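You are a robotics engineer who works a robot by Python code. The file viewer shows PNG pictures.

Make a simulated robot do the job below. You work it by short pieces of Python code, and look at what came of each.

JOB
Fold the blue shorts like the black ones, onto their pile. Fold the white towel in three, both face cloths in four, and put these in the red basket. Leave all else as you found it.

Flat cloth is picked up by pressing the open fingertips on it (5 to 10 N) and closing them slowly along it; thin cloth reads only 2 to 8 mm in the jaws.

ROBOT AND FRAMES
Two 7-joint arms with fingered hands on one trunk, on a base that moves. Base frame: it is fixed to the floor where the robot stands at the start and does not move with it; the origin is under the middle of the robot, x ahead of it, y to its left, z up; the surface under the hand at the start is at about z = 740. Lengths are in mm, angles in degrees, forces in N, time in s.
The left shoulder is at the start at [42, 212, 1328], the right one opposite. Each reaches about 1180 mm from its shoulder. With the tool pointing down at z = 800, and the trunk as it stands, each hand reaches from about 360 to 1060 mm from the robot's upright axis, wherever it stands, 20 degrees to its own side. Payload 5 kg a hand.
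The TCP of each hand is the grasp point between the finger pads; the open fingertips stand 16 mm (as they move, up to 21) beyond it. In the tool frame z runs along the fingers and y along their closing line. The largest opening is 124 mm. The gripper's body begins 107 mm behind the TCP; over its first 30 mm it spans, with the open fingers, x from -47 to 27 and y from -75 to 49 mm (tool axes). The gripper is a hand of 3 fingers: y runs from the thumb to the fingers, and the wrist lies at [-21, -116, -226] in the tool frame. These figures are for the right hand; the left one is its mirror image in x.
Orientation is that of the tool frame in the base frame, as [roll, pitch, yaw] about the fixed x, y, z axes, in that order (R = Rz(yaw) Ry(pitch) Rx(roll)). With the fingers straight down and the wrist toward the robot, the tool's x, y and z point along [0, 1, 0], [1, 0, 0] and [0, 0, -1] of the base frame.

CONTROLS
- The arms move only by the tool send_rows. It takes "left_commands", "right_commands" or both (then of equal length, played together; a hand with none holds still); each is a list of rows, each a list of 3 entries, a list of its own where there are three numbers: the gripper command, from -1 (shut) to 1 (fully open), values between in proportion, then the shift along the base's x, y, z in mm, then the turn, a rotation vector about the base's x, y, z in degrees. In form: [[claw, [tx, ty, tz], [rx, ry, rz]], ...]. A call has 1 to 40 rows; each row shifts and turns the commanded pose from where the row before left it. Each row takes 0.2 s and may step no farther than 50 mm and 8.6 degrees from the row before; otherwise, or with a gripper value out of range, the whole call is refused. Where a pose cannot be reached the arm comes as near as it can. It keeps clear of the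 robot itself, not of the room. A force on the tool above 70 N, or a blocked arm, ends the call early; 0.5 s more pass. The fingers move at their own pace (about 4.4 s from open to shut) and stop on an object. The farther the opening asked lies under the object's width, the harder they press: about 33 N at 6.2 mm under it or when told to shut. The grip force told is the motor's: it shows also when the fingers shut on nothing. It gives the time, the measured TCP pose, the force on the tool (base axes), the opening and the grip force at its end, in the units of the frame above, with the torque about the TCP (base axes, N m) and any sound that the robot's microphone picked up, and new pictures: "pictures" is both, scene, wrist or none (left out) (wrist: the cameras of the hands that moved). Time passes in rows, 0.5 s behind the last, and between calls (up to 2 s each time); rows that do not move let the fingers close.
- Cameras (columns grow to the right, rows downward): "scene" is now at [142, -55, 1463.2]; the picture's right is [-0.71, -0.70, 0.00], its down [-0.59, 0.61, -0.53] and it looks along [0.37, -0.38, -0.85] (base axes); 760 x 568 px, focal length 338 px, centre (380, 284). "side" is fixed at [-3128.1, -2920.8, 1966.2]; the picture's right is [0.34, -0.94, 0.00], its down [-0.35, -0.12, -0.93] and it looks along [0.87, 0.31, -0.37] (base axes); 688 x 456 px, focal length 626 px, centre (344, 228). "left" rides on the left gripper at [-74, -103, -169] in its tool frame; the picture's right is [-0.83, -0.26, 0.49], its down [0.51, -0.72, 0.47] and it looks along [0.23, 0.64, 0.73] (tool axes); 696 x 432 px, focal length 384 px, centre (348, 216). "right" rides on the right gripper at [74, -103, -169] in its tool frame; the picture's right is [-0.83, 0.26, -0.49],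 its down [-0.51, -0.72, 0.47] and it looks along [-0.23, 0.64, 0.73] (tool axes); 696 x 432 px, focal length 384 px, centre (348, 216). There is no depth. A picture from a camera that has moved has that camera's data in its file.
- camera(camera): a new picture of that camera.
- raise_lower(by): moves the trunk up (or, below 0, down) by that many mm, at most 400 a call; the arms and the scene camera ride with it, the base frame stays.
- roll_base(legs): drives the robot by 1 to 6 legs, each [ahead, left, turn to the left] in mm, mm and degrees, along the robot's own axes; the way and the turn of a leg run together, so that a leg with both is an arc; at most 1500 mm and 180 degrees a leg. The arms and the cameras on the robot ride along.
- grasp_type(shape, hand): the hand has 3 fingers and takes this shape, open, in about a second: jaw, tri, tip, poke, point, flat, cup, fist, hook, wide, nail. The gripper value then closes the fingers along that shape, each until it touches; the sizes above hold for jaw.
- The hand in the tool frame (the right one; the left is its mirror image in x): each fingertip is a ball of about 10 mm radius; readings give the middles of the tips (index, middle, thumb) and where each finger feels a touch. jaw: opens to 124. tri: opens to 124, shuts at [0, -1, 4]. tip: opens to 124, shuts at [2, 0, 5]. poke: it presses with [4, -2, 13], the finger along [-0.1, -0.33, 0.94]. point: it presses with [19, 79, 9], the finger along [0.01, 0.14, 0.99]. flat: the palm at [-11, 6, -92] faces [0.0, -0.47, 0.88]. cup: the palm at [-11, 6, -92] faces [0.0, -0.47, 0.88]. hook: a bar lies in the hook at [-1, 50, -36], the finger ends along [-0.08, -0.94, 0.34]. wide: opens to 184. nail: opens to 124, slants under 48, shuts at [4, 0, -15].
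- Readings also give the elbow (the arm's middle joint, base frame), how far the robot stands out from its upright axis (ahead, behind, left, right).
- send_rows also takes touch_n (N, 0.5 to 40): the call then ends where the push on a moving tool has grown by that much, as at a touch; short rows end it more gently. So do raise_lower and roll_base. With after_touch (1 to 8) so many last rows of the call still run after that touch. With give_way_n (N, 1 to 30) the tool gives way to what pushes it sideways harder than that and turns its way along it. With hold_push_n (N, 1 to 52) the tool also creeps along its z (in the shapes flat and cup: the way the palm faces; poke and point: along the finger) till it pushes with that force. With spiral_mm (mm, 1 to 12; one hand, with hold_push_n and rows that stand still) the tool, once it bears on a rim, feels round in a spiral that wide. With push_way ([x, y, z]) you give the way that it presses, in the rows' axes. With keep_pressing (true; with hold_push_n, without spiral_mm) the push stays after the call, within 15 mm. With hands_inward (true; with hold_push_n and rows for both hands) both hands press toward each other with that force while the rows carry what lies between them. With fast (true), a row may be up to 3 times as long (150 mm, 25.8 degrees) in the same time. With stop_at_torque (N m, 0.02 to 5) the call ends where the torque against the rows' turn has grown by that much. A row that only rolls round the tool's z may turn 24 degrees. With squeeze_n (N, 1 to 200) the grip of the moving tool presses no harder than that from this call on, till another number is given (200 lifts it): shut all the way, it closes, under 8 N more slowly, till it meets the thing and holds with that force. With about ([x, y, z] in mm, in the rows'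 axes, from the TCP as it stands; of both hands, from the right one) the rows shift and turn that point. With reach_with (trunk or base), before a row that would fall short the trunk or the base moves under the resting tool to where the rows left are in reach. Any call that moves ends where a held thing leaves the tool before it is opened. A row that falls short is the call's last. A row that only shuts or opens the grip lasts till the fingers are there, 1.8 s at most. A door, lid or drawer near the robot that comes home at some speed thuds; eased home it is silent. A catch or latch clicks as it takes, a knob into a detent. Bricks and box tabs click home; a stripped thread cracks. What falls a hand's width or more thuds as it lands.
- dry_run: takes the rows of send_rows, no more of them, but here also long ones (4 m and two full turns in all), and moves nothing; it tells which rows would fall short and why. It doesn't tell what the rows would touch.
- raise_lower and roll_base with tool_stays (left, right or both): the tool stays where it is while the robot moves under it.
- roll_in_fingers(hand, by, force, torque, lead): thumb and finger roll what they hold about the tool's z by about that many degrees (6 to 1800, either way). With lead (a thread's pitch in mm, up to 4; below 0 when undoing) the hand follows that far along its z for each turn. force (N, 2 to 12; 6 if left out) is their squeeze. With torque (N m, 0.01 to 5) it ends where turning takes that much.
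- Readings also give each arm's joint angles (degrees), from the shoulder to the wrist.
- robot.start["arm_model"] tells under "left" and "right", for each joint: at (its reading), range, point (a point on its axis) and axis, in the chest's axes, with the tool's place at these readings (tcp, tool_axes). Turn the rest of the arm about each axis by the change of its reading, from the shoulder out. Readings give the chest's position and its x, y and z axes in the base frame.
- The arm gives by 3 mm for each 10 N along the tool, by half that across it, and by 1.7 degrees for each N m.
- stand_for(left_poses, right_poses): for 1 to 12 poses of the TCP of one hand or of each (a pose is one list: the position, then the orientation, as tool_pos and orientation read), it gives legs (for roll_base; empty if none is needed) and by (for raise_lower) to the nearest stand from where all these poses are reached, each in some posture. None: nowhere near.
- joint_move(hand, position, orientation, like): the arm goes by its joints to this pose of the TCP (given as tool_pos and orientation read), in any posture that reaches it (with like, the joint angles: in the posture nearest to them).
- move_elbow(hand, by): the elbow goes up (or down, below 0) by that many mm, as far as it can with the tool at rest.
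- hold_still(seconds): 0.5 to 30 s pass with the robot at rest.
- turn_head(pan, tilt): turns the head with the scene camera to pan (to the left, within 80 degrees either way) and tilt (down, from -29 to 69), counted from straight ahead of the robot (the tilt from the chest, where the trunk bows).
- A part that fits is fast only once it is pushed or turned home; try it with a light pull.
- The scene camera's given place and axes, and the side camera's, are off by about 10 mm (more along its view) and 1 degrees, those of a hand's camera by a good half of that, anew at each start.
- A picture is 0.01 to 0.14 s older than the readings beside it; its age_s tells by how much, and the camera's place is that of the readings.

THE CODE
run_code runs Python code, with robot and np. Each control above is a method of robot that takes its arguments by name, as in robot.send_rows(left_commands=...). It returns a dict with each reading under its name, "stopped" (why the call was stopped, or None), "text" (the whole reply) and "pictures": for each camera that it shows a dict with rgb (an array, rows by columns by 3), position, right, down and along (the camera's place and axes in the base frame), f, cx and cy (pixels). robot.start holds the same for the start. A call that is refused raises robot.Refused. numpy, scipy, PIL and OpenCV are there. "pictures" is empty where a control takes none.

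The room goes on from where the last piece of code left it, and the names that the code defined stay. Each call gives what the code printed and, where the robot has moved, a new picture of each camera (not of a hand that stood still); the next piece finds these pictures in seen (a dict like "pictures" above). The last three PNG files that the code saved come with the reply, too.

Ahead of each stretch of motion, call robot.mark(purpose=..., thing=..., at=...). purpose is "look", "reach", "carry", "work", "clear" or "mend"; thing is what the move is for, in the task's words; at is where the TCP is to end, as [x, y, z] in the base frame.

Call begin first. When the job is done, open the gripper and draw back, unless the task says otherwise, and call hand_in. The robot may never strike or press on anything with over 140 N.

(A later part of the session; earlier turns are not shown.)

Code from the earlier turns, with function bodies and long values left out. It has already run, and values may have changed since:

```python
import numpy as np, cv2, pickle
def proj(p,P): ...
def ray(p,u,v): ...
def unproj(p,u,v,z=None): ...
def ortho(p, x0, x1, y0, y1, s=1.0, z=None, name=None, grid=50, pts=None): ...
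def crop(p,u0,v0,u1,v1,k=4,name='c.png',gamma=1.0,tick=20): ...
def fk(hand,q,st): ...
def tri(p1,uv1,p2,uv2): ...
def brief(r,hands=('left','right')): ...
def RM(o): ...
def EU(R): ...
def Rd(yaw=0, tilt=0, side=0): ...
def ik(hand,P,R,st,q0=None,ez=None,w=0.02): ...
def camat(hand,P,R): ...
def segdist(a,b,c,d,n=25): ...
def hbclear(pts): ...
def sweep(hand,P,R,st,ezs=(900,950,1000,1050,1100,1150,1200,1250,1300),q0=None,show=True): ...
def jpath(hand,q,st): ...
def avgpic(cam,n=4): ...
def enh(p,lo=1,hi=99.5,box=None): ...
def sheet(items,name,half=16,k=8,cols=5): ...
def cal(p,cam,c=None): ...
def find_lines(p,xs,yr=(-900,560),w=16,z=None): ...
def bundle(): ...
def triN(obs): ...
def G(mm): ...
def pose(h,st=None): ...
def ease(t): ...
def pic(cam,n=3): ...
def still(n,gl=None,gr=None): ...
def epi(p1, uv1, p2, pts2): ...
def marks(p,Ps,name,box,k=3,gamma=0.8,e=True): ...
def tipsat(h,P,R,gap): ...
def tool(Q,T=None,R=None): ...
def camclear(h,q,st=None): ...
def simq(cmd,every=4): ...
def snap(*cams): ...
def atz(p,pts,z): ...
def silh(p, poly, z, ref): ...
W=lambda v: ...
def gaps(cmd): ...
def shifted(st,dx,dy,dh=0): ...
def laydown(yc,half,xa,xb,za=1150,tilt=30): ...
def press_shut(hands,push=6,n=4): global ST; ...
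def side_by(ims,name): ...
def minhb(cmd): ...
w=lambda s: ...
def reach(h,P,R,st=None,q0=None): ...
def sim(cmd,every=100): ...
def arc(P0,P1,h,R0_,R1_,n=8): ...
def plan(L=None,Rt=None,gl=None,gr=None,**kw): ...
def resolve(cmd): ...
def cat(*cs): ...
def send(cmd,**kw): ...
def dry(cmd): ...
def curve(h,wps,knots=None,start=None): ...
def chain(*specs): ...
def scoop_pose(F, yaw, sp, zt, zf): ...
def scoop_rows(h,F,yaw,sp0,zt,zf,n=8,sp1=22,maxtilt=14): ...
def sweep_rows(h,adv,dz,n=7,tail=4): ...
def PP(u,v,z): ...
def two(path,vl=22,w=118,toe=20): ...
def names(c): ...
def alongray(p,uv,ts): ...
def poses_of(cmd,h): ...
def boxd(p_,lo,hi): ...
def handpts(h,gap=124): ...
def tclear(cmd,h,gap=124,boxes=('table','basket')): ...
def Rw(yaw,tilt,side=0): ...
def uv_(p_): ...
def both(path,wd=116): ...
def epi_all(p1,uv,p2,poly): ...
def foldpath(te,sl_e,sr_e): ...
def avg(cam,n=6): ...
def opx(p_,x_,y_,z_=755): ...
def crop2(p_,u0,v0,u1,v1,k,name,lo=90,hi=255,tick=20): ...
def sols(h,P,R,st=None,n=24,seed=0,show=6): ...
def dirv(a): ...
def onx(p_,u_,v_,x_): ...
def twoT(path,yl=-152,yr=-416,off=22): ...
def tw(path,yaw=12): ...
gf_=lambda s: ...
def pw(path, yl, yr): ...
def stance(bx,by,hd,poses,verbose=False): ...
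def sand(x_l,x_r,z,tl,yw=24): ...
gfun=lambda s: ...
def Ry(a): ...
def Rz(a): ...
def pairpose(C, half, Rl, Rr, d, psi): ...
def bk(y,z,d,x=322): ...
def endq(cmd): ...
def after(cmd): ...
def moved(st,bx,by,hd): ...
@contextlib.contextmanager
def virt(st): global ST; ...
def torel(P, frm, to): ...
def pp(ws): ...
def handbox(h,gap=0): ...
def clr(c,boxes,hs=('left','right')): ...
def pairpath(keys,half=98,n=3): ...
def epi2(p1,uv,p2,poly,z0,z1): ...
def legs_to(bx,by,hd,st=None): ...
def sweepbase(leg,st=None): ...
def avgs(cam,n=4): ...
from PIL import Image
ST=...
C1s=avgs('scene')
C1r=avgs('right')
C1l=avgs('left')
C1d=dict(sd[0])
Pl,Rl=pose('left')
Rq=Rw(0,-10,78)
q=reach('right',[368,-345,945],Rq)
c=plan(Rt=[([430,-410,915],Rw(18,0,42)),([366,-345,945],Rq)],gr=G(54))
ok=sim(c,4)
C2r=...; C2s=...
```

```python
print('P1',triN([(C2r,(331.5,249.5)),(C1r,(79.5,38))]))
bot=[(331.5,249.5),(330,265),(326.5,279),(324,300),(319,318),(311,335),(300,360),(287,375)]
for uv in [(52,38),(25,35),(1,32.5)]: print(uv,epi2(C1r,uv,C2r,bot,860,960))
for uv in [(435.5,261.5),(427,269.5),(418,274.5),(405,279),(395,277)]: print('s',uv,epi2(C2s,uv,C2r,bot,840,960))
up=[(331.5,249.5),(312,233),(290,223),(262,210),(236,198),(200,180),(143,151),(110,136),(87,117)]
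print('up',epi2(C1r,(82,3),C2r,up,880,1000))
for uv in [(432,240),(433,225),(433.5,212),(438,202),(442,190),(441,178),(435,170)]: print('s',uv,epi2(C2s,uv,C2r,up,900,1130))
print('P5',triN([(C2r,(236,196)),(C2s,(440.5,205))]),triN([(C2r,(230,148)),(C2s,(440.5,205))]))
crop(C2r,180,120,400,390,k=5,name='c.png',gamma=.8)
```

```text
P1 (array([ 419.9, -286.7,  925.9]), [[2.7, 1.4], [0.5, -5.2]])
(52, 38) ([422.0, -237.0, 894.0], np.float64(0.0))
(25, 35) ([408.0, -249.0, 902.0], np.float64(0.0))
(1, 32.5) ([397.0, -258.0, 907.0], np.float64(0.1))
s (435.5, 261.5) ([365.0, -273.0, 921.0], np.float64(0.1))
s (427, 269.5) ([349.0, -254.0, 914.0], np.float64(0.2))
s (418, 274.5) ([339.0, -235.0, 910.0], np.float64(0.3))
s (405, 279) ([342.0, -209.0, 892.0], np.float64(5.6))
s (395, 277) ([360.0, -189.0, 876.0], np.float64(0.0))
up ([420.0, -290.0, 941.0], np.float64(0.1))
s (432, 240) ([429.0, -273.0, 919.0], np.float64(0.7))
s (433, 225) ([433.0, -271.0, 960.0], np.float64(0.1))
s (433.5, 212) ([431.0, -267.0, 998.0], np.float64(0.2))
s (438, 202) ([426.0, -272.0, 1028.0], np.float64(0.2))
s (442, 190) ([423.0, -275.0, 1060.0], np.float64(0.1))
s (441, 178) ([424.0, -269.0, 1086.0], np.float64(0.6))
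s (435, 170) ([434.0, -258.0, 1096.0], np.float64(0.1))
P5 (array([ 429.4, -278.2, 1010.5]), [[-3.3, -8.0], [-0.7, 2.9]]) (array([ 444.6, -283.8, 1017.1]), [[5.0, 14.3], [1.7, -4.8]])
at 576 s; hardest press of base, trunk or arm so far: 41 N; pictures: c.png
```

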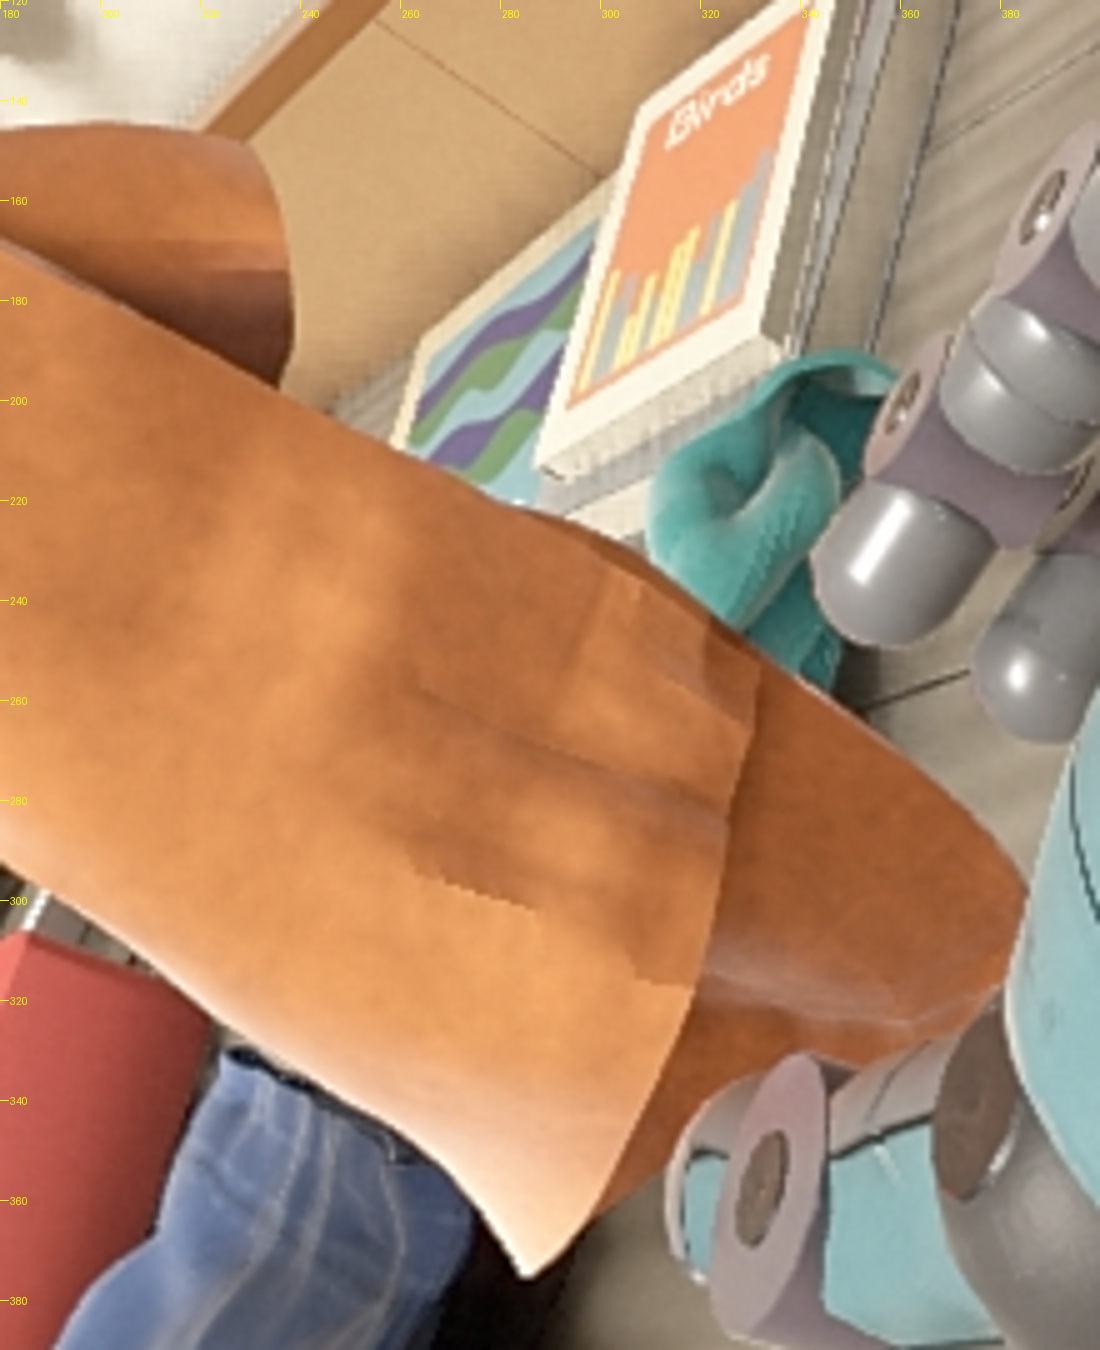

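```python
for P_,yw in (([430,-235,1100],-104),([430,-235,1100],-114),([400,-235,1100],-109)):
    c=plan(L=[(P_,Rw(yw,35,0))],w=6.5)
    print(yw,sim(c,6),dry(c) if 'dry' in globals() else '')
```

```text
left 5 [ 430. -222. 1090.] [ 67.  39. -55. 114.  51. -37.  13.] elb [  85.  331. 1088.]
   left 11 [ 430. -232. 1097.] [ 71.  30. -49.  91. 112. -59. -54.] elb [ 134.  268. 1092.]
   left 15 [ 430. -235. 1100.] [ 75.  25. -49.  82. 119. -72. -64.] elb [ 160.  230. 1103.]
  rows 16 {'err': 0, 'hb': 224, 'arms': 154, 'cam': 28, 'low': 195}
16 rows: every row is in reach
-104 True True
   left 5 [ 430. -221. 1089.] [ 66.  39. -54. 115.  49. -38.  15.] elb [  83.  329. 1083.]
   left 11 [ 430. -230. 1096.] [ 71.  31. -49.  92. 111. -58. -53.] elb [ 130.  273. 1091.]
   left 17 [ 430. -235. 1100.] [ 77.  21. -49.  74. 122. -83. -70.] elb [ 180.  198. 1116.]
  rows 18 {'err': 0, 'hb': 224, 'arms': 154, 'cam': 1, 'low': 195}
18 rows: every row is in reach
-114 True True
   left 5 [ 421. -221. 1089.] [ 66.  39. -54. 116.  49. -38.  15.] elb [  80.  332. 1083.]
   left 11 [ 407. -231. 1096.] [ 70.  32. -49.  96. 111. -56. -52.] elb [ 122.  284. 1090.]
   left 16 [ 400. -235. 1100.] [ 74.  26. -49.  84. 121. -75. -65.] elb [ 157.  234. 1101.]
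  rows 17 {'err': 0, 'hb': 224, 'arms': 147, 'cam': 21, 'low': 195}
17 rows: every row is in reach
-109 True True
at 576 s; hardest press of base, trunk or arm so far: 41 N; pictures: scene, side
```

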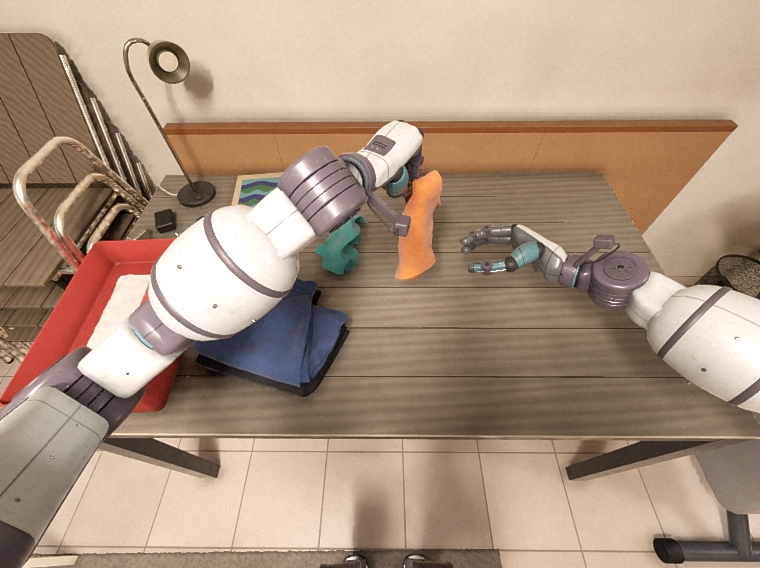

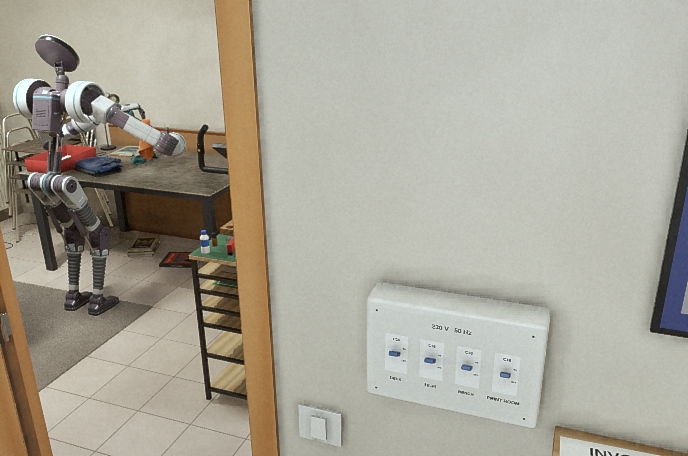

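```python
c=plan(L=[([430,-250,1085],Rw(-99,35,0))],Rt=[([394,-330,942],Rw(18,0,78))],gr=G(40),w=6.8,tail=2)
if sim(c):
    robot.mark(purpose='carry',thing='orange face cloth',at=[430,-250,1085])
    send(c)
    C3s=avgs('scene');C3r=avgs('right');C3l=avgs('left')
    crop(C3r,60,60,440,432,k=3,name='r.png',gamma=.8)
    crop(C3s,350,160,500,300,k=7,name='c.png',tick=10)
```

```text
left 15 [ 430. -250. 1085.] [ 73.  26. -49.  85. 116. -66. -61.] elb [ 151.  235. 1091.]
   right 15 [ 394. -330.  942.] [ 42.  48. -36.  87. 134. -49.  -6.] elb [ -65. -710. 1031.]
  rows 16 {'err': 0, 'hb': 225, 'arms': 115, 'cam': 43, 'low': 165}
t 579.5 stopped: None | base [-271.0, -161.4, -0.2] chest [-247.2, -157.7, 1332.9]
  left pos [429.1, -250.3, 1085.0] ori [144.8, 0.1, -9.2] F [-0.2, 0.5, -0.4] gap 0.0 gf 33.2 elb [157.1, 252.8, 1119.0] q [76.6, 28.3, -56.3, 84.7, 121.8, -61.8, -63.5]
  right pos [394.0, -329.9, 941.8] ori [-179.6, -78.0, 107.6] F [-0.2, 0.1, 0.1] gap 39.2 gf 0.0 elb [-65.0, -711.1, 1031.9] q [42.1, 47.9, -36.5, 87.3, 134.5, -48.9, -6.2]
  > left joints allow a turn about the tool's z of: [120.0, -210.0]
  > right joints allow a turn about the tool's z of: [170.0, -100.0]
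  > hardest press of base, trunk or arm so far: 41 N
  > stops so far: 1
at 580 s; hardest press of base, trunk or arm so far: 41 N; pictures: scene, right, left, side, r.png, c.png
```

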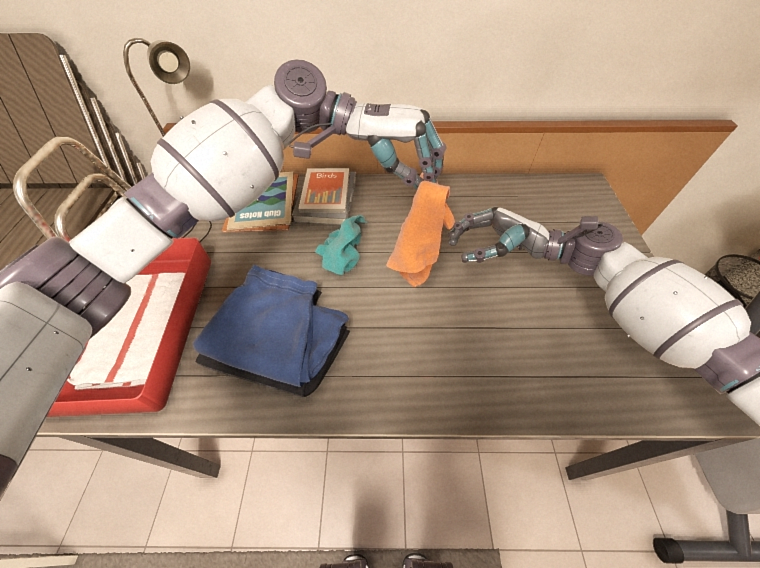

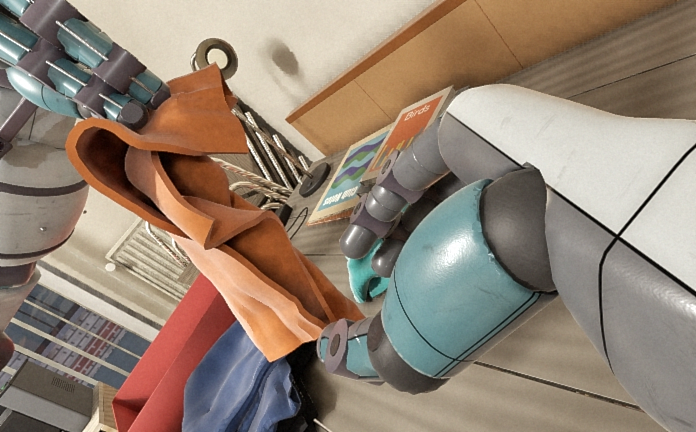

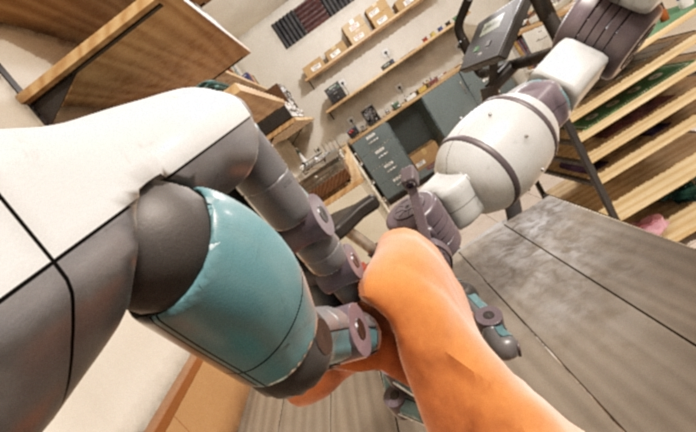

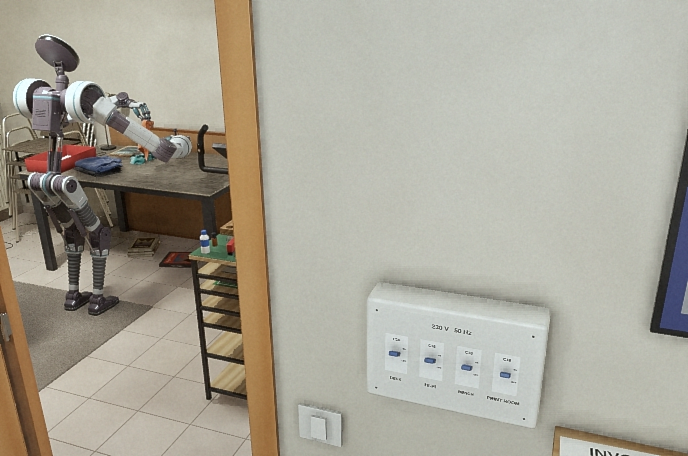

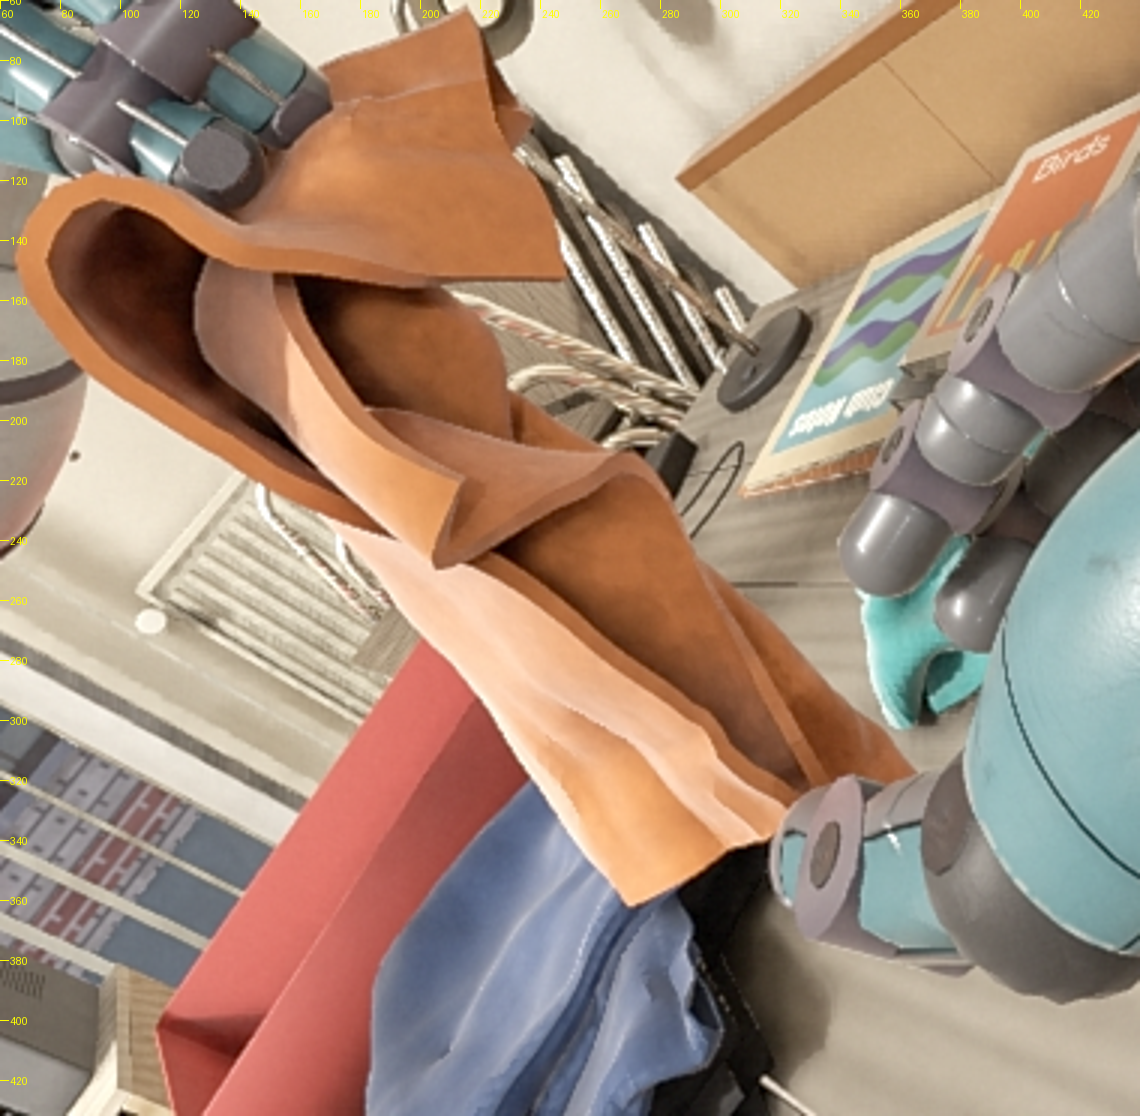

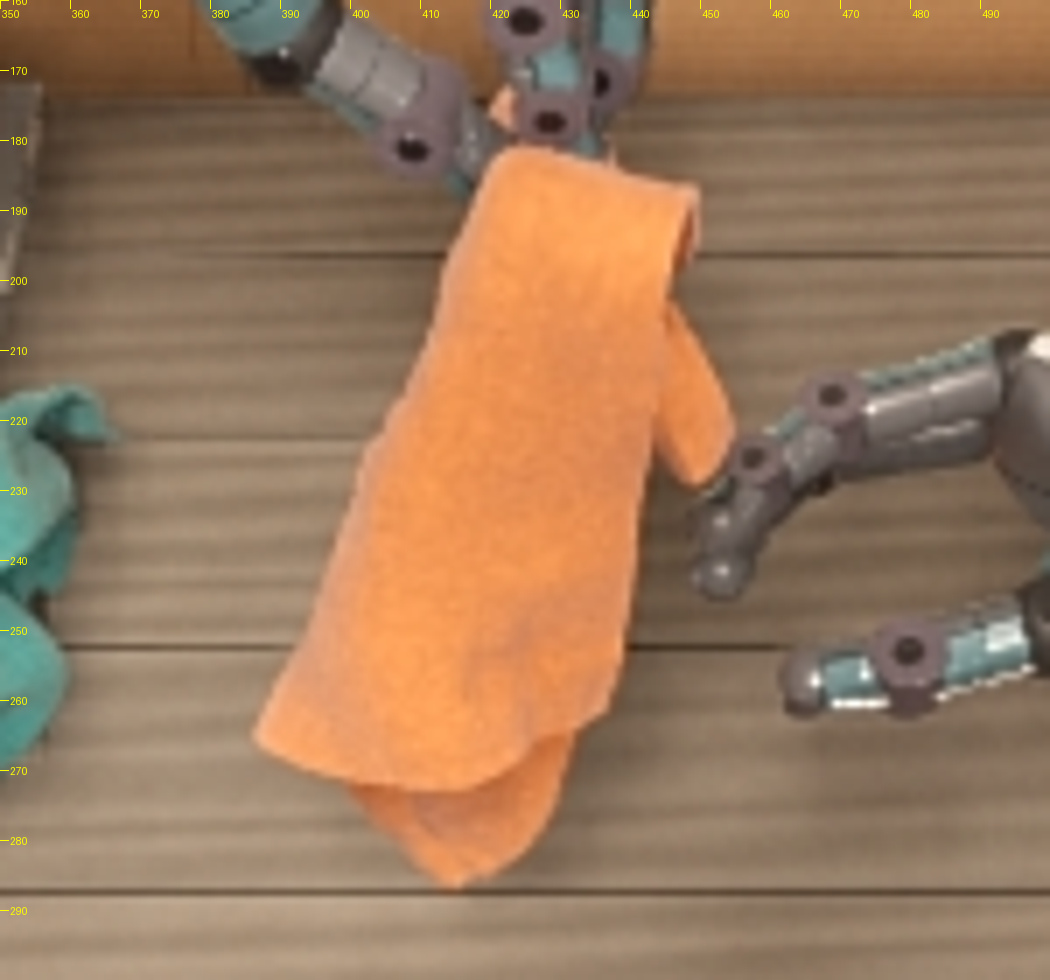

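```python
print('P1',triN([(C3r,(324,331)),(C3s,(436.7,261.3))]))
edge=[(330,333),(324,328),(305,310),(292,295),(260,272),(232,248)]
for uv in [(438.5,255),(440.5,245),(441.5,235),(443,225)]: print('edge',uv,epi2(C3s,uv,C3r,edge,880,1050))
bot=[(324,331),(315,339),(305,342),(285,353),(272,361)]
for uv in [(431,264.5),(425,267),(418,272),(410,272.5)]: print('bot',uv,epi2(C3s,uv,C3r,bot,880,960))
# inner edge from the earlier views, turned with the hand
inner=[(103,0),(90,45),(82,88),(72,118),(60,140),(46,153),(25,161)]
Pl0=np.array([430.5,-215.5,1084.6]);Pl1=pose('left')[0]
old=[(290,223),(312,233),(331,249),(355,265),(375,283),(385,298)]
for uv in [(103,1),(90,45),(82,88)]:
    q_,e=epi2(C1r,uv,C2r,old,790,950);q1=Pl1+Rz(-70)@(np.array(q_)-Pl0);print('inner',q_,e,q1.round(),proj(C3r,q1)[0].round(),proj(C3s,q1)[0].round())
for uv in [(283,228),(295,255),(312,288),(330,318)]:
    print(uv,[unproj(C3r,*uv,z).round().tolist() for z in ({283:(960,970),295:(935,945),312:(905,915),330:(875,890)}[uv[0]])])
print('P6',triN([(C3r,(213,219)),(C3s,(455,221))]),triN([(C3r,(206,248)),(C3s,(449.5,229.5))]))
print('tips',[ (pose('right')[0]+pose('right')[1]@np.array(t)).round() for t in ST['right_fingertips']])
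print([proj(C3s,pose('right')[0]+pose('right')[1]@np.array(t))[0].round(1) for t in ST['right_fingertips']])
print([proj(C3r,pose('right')[0]+pose('right')[1]@np.array(t))[0].round(1) for t in ST['right_fingertips']])
```

```text
P1 (array([ 372.1, -276.6,  917.2]), [[0.8, 4.6], [-0.3, -1.3]])
edge (438.5, 255) ([376.0, -280.0, 928.0], np.float64(0.1))
edge (440.5, 245) ([381.0, -281.0, 954.0], np.float64(0.4))
edge (441.5, 235) ([382.0, -280.0, 982.0], np.float64(0.4))
edge (443, 225) ([387.0, -280.0, 1004.0], np.float64(8.4))
bot (431, 264.5) ([349.0, -261.0, 930.0], np.float64(0.1))
bot (425, 267) ([346.0, -249.0, 926.0], np.float64(0.0))
bot (418, 272) ([340.0, -235.0, 918.0], np.float64(7.2))
bot (410, 272.5) ([343.0, -219.0, 913.0], np.float64(1.8))
inner [435.0, -269.0, 933.0] 0.1 [ 380. -273.  933.] [310. 311.] [435. 252.]
inner [428.0, -275.0, 913.0] 0.1 [ 372. -268.  913.] [323. 336.] [432. 261.]
inner [423.0, -276.0, 890.0] 0.0 [ 370. -264.  890.] [342. 354.] [429. 269.]
(283, 228) [[436.0, -207.0, 960.0], [425.0, -240.0, 970.0]]
(295, 255) [[426.0, -197.0, 935.0], [419.0, -224.0, 945.0]]
(312, 288) [[412.0, -197.0, 905.0], [407.0, -218.0, 915.0]]
(330, 318) [[399.0, -198.0, 875.0], [394.0, -224.0, 890.0]]
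P6 (array([ 384.5, -300.7, 1020.2]), [[0.9, 4.7], [0.1, -1.3]]) (array([ 371.6, -289.6, 1012. ]), [[1.1, 6.1], [0.0, -1.8]])
tips [array([ 420., -315.,  948.]), array([ 422., -319.,  926.]), array([ 365., -335.,  941.])]
[array([453.4, 233.2]), array([453.5, 239.8]), array([466.7, 254.7])]
[array([357.3, 245.8]), array([388.2, 263.9]), array([340.2, 343.1])]
at 580 s; hardest press of base, trunk or arm so far: 41 N; pictures: none, as the robot has not moved
```

```python
Rq=Rw(18,-3,78)
c=plan(Rt=[([380,-305,950],Rq),([367,-264,944],Rq)],gr=G(31),v=14)
if sim(c):
    robot.mark(purpose='reach',thing='orange face cloth',at=[367,-264,944])
    send(c)
    C4s=avgs('scene');C4r=avgs('right')
    crop(C4r,160,100,480,432,k=3,name='r.png',gamma=.8)
    crop(C4s,370,180,490,300,k=8,name='c.png',tick=10)
```

```text
right 6 [ 367. -264.  944.] [ 42.  48. -42.  95. 130. -41.   2.] elb [ -65. -711. 1033.]
  rows 7 {'err': 0, 'hb': 275, 'arms': 84, 'cam': 68, 'low': 167}
t 581.6 stopped: None | base [-271.0, -161.4, -0.2] chest [-246.7, -157.7, 1332.4]
  right pos [367.5, -264.6, 944.5] ori [-166.0, -77.9, 94.3] F [-0.3, 0.0, 0.1] gap 30.3 gf 0.1 elb [-65.0, -711.1, 1031.9] q [42.5, 48.2, -41.5, 95.2, 130.1, -40.7, 1.3]
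  > right joints allow a turn about the tool's z of: [190.0, -120.0]
  > hardest press of base, trunk or arm so far: 41 N
  > stops so far: 1
at 583 s; hardest press of base, trunk or arm so far: 41 N; pictures: scene, right, side, r.png, c.png
```

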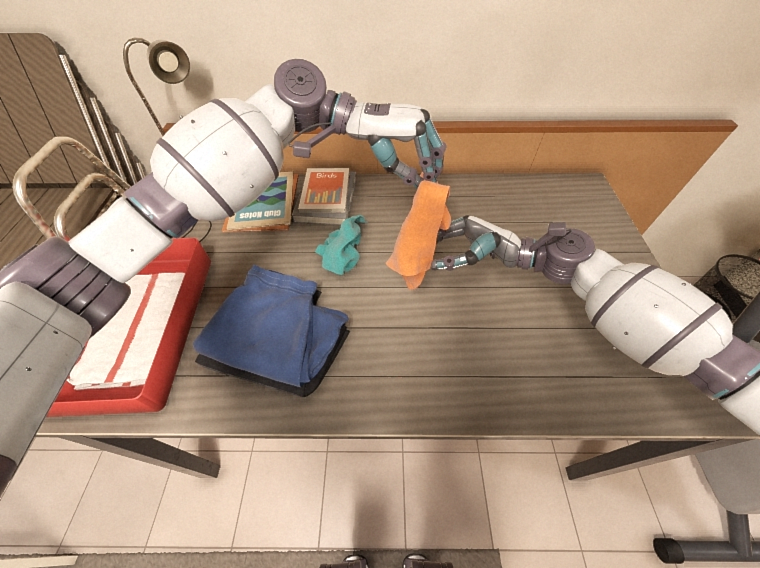

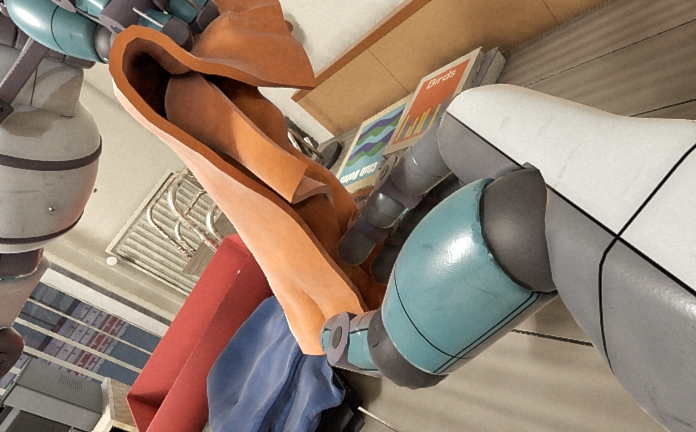

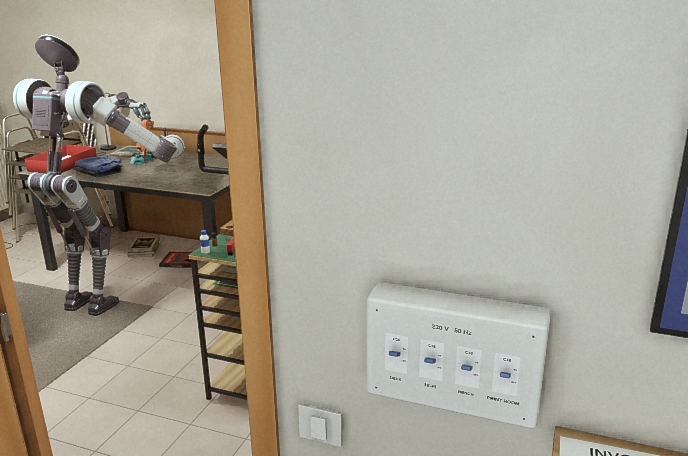

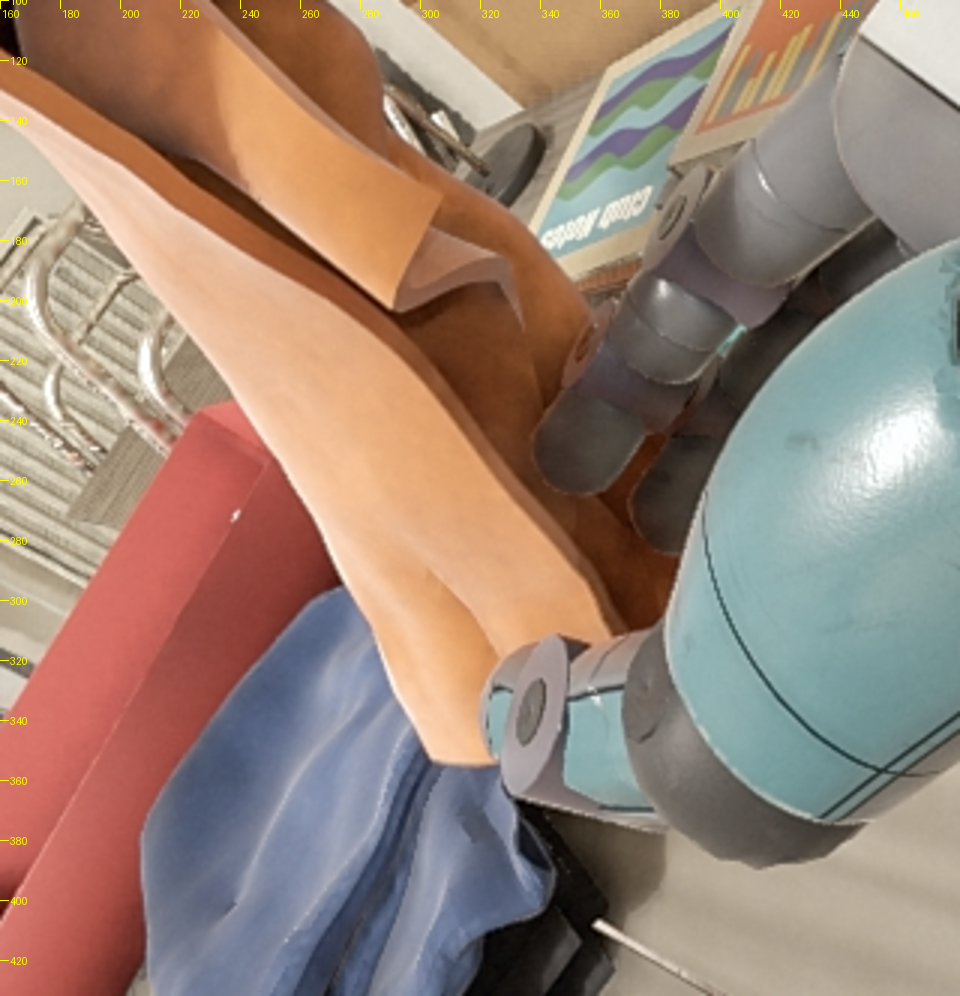

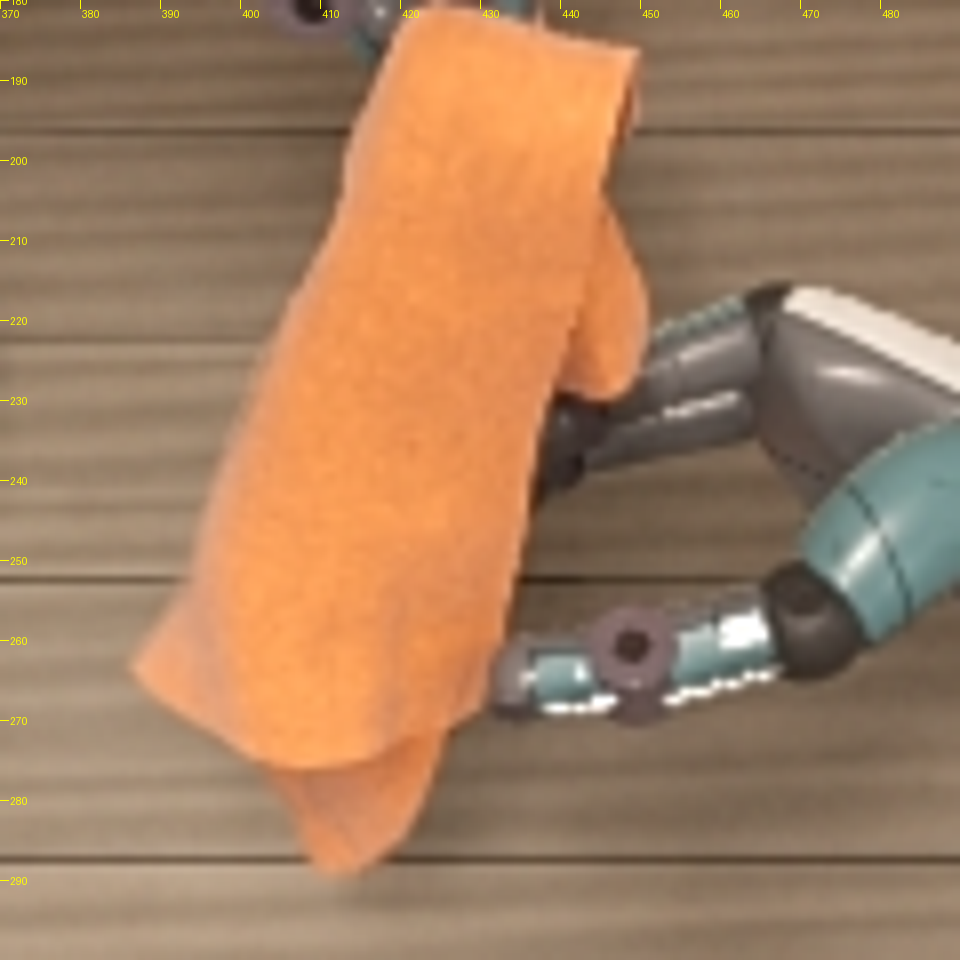

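```python
Pr,Rr=pose('right')
edge=[(385,340),(367,310),(358,293),(335,264),(312,235),(295,212),(270,193),(230,167)]
off=np.array([3,0,2.])
for uv in [(430.5,268.5),(432.5,262),(434.5,253),(436,244),(438,233),(441,222)]:
    q_,e=epi2(C4s,uv,C4r,edge,880,1050);print('edge',uv,q_,e,'tool',(Rr.T@(np.array(q_)+off-Pr)).round())
for z in (905,915,925):
  for uv in [(430.5,268.5),(425,271),(418,273.5),(410,276)]:
    q_=unproj(C4s,*uv,z);print(z,uv,q_.round(),'tool',(Rr.T@(q_+off-Pr)).round(),proj(C4r,q_)[0].round())
print(ST['right_fingertips'])
C4l=avgs('left');crop(C4l,380,200,696,432,k=3,name='l.png')
```

```text
edge (430.5, 268.5) [352.0, -262.0, 914.0] 1.8 tool [-27. -10.  12.]
edge (432.5, 262) [357.0, -265.0, 928.0] 0.1 tool [-14.  -7.   5.]
edge (434.5, 253) [365.0, -268.0, 948.0] 0.4 tool [ 5. -1. -4.]
edge (436, 244) [370.0, -269.0, 968.0] 0.2 tool [ 24.   3. -11.]
edge (438, 233) [377.0, -271.0, 993.0] 0.4 tool [ 48.   7. -20.]
edge (441, 222) [379.0, -273.0, 1020.0] 0.4 tool [ 74.   7. -28.]
905 (430.5, 268.5) [ 359. -264.  905.] tool [-36.  -3.  10.] [402. 337.]
905 (425, 271) [ 352. -252.  905.] tool [-34.  -6.  23.] [384. 344.]
905 (418, 273.5) [ 346. -236.  905.] tool [-30.  -7.  40.] [365. 350.]
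905 (410, 276) [ 340. -219.  905.] tool [-27.  -8.  58.] [345. 354.]
915 (430.5, 268.5) [ 351. -262.  915.] tool [-26. -11.  12.] [383. 342.]
915 (425, 271) [ 344. -250.  915.] tool [-23. -13.  26.] [365. 349.]
915 (418, 273.5) [ 338. -235.  915.] tool [-20. -14.  41.] [346. 355.]
915 (410, 276) [ 332. -218.  915.] tool [-17. -15.  59.] [328. 359.]
925 (430.5, 268.5) [ 343. -260.  925.] tool [-16. -18.  15.] [362. 348.]
925 (425, 271) [ 337. -248.  925.] tool [-13. -21.  28.] [345. 355.]
925 (418, 273.5) [ 330. -233.  925.] tool [-10. -22.  43.] [327. 360.]
925 (410, 276) [ 324. -217.  925.] tool [ -6. -22.  61.] [309. 364.]
[[8.0, 25.2, 5.2], [-15.4, 24.5, 4.8], [0.8, -26.1, 2.8]]
at 583 s; hardest press of base, trunk or arm so far: 41 N; pictures: l.png
```

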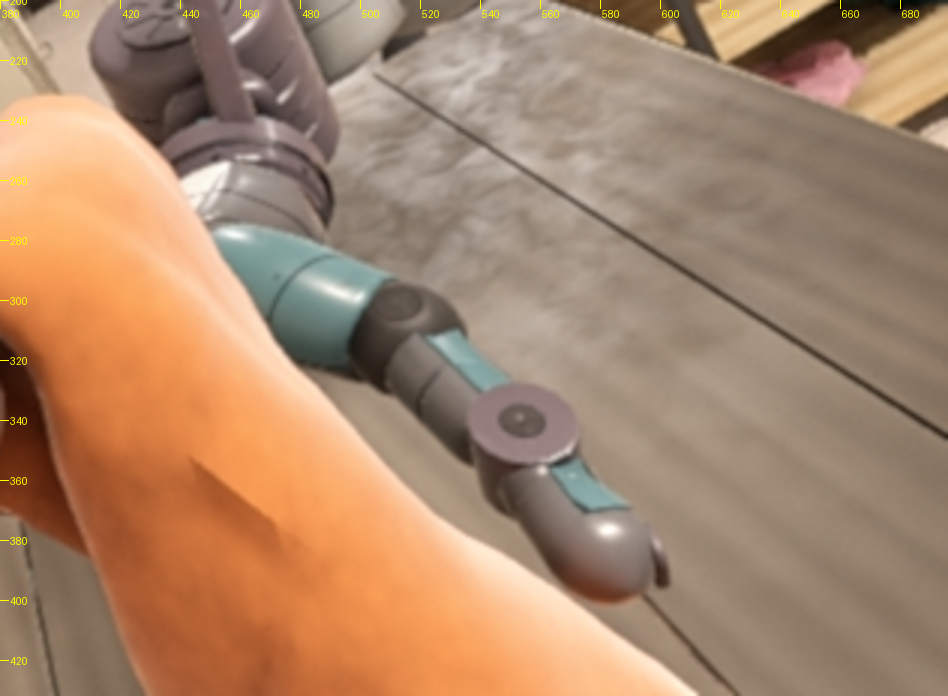

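```python
Pr,Rr=pose('right')
T1=Pr+Rr@np.array([-3,-8,17.])
robot.mark(purpose='reach',thing='orange face cloth',at=T1.round().tolist())
send(plan(Rt=[(T1,Rr)],gr=G(26),v=8))
C5s=avgs('scene');C5r=avgs('right');C5l=snap('left')[0]
crop(C5r,200,140,480,400,k=4,name='r.png',gamma=.7)
crop(C5s,370,200,490,300,k=8,name='c.png',tick=10)
crop(C5l,380,200,696,432,k=3,name='l.png')
```

```text
t 584.3 stopped: None | base [-271.0, -161.4, -0.2] chest [-246.8, -157.7, 1332.3]
  right pos [354.7, -252.0, 938.5] ori [-166.0, -77.9, 94.3] F [-0.2, 0.2, 0.1] gap 26.3 gf 0.0 elb [-70.9, -709.9, 1027.9] q [41.3, 48.1, -41.8, 97.0, 129.2, -38.9, 1.5]
  > right joints allow a turn about the tool's z of: [190.0, -150.0]
  > hardest press of base, trunk or arm so far: 41 N
  > stops so far: 1
at 584 s; hardest press of base, trunk or arm so far: 41 N; pictures: scene, right, side, r.png, c.png, l.png
```

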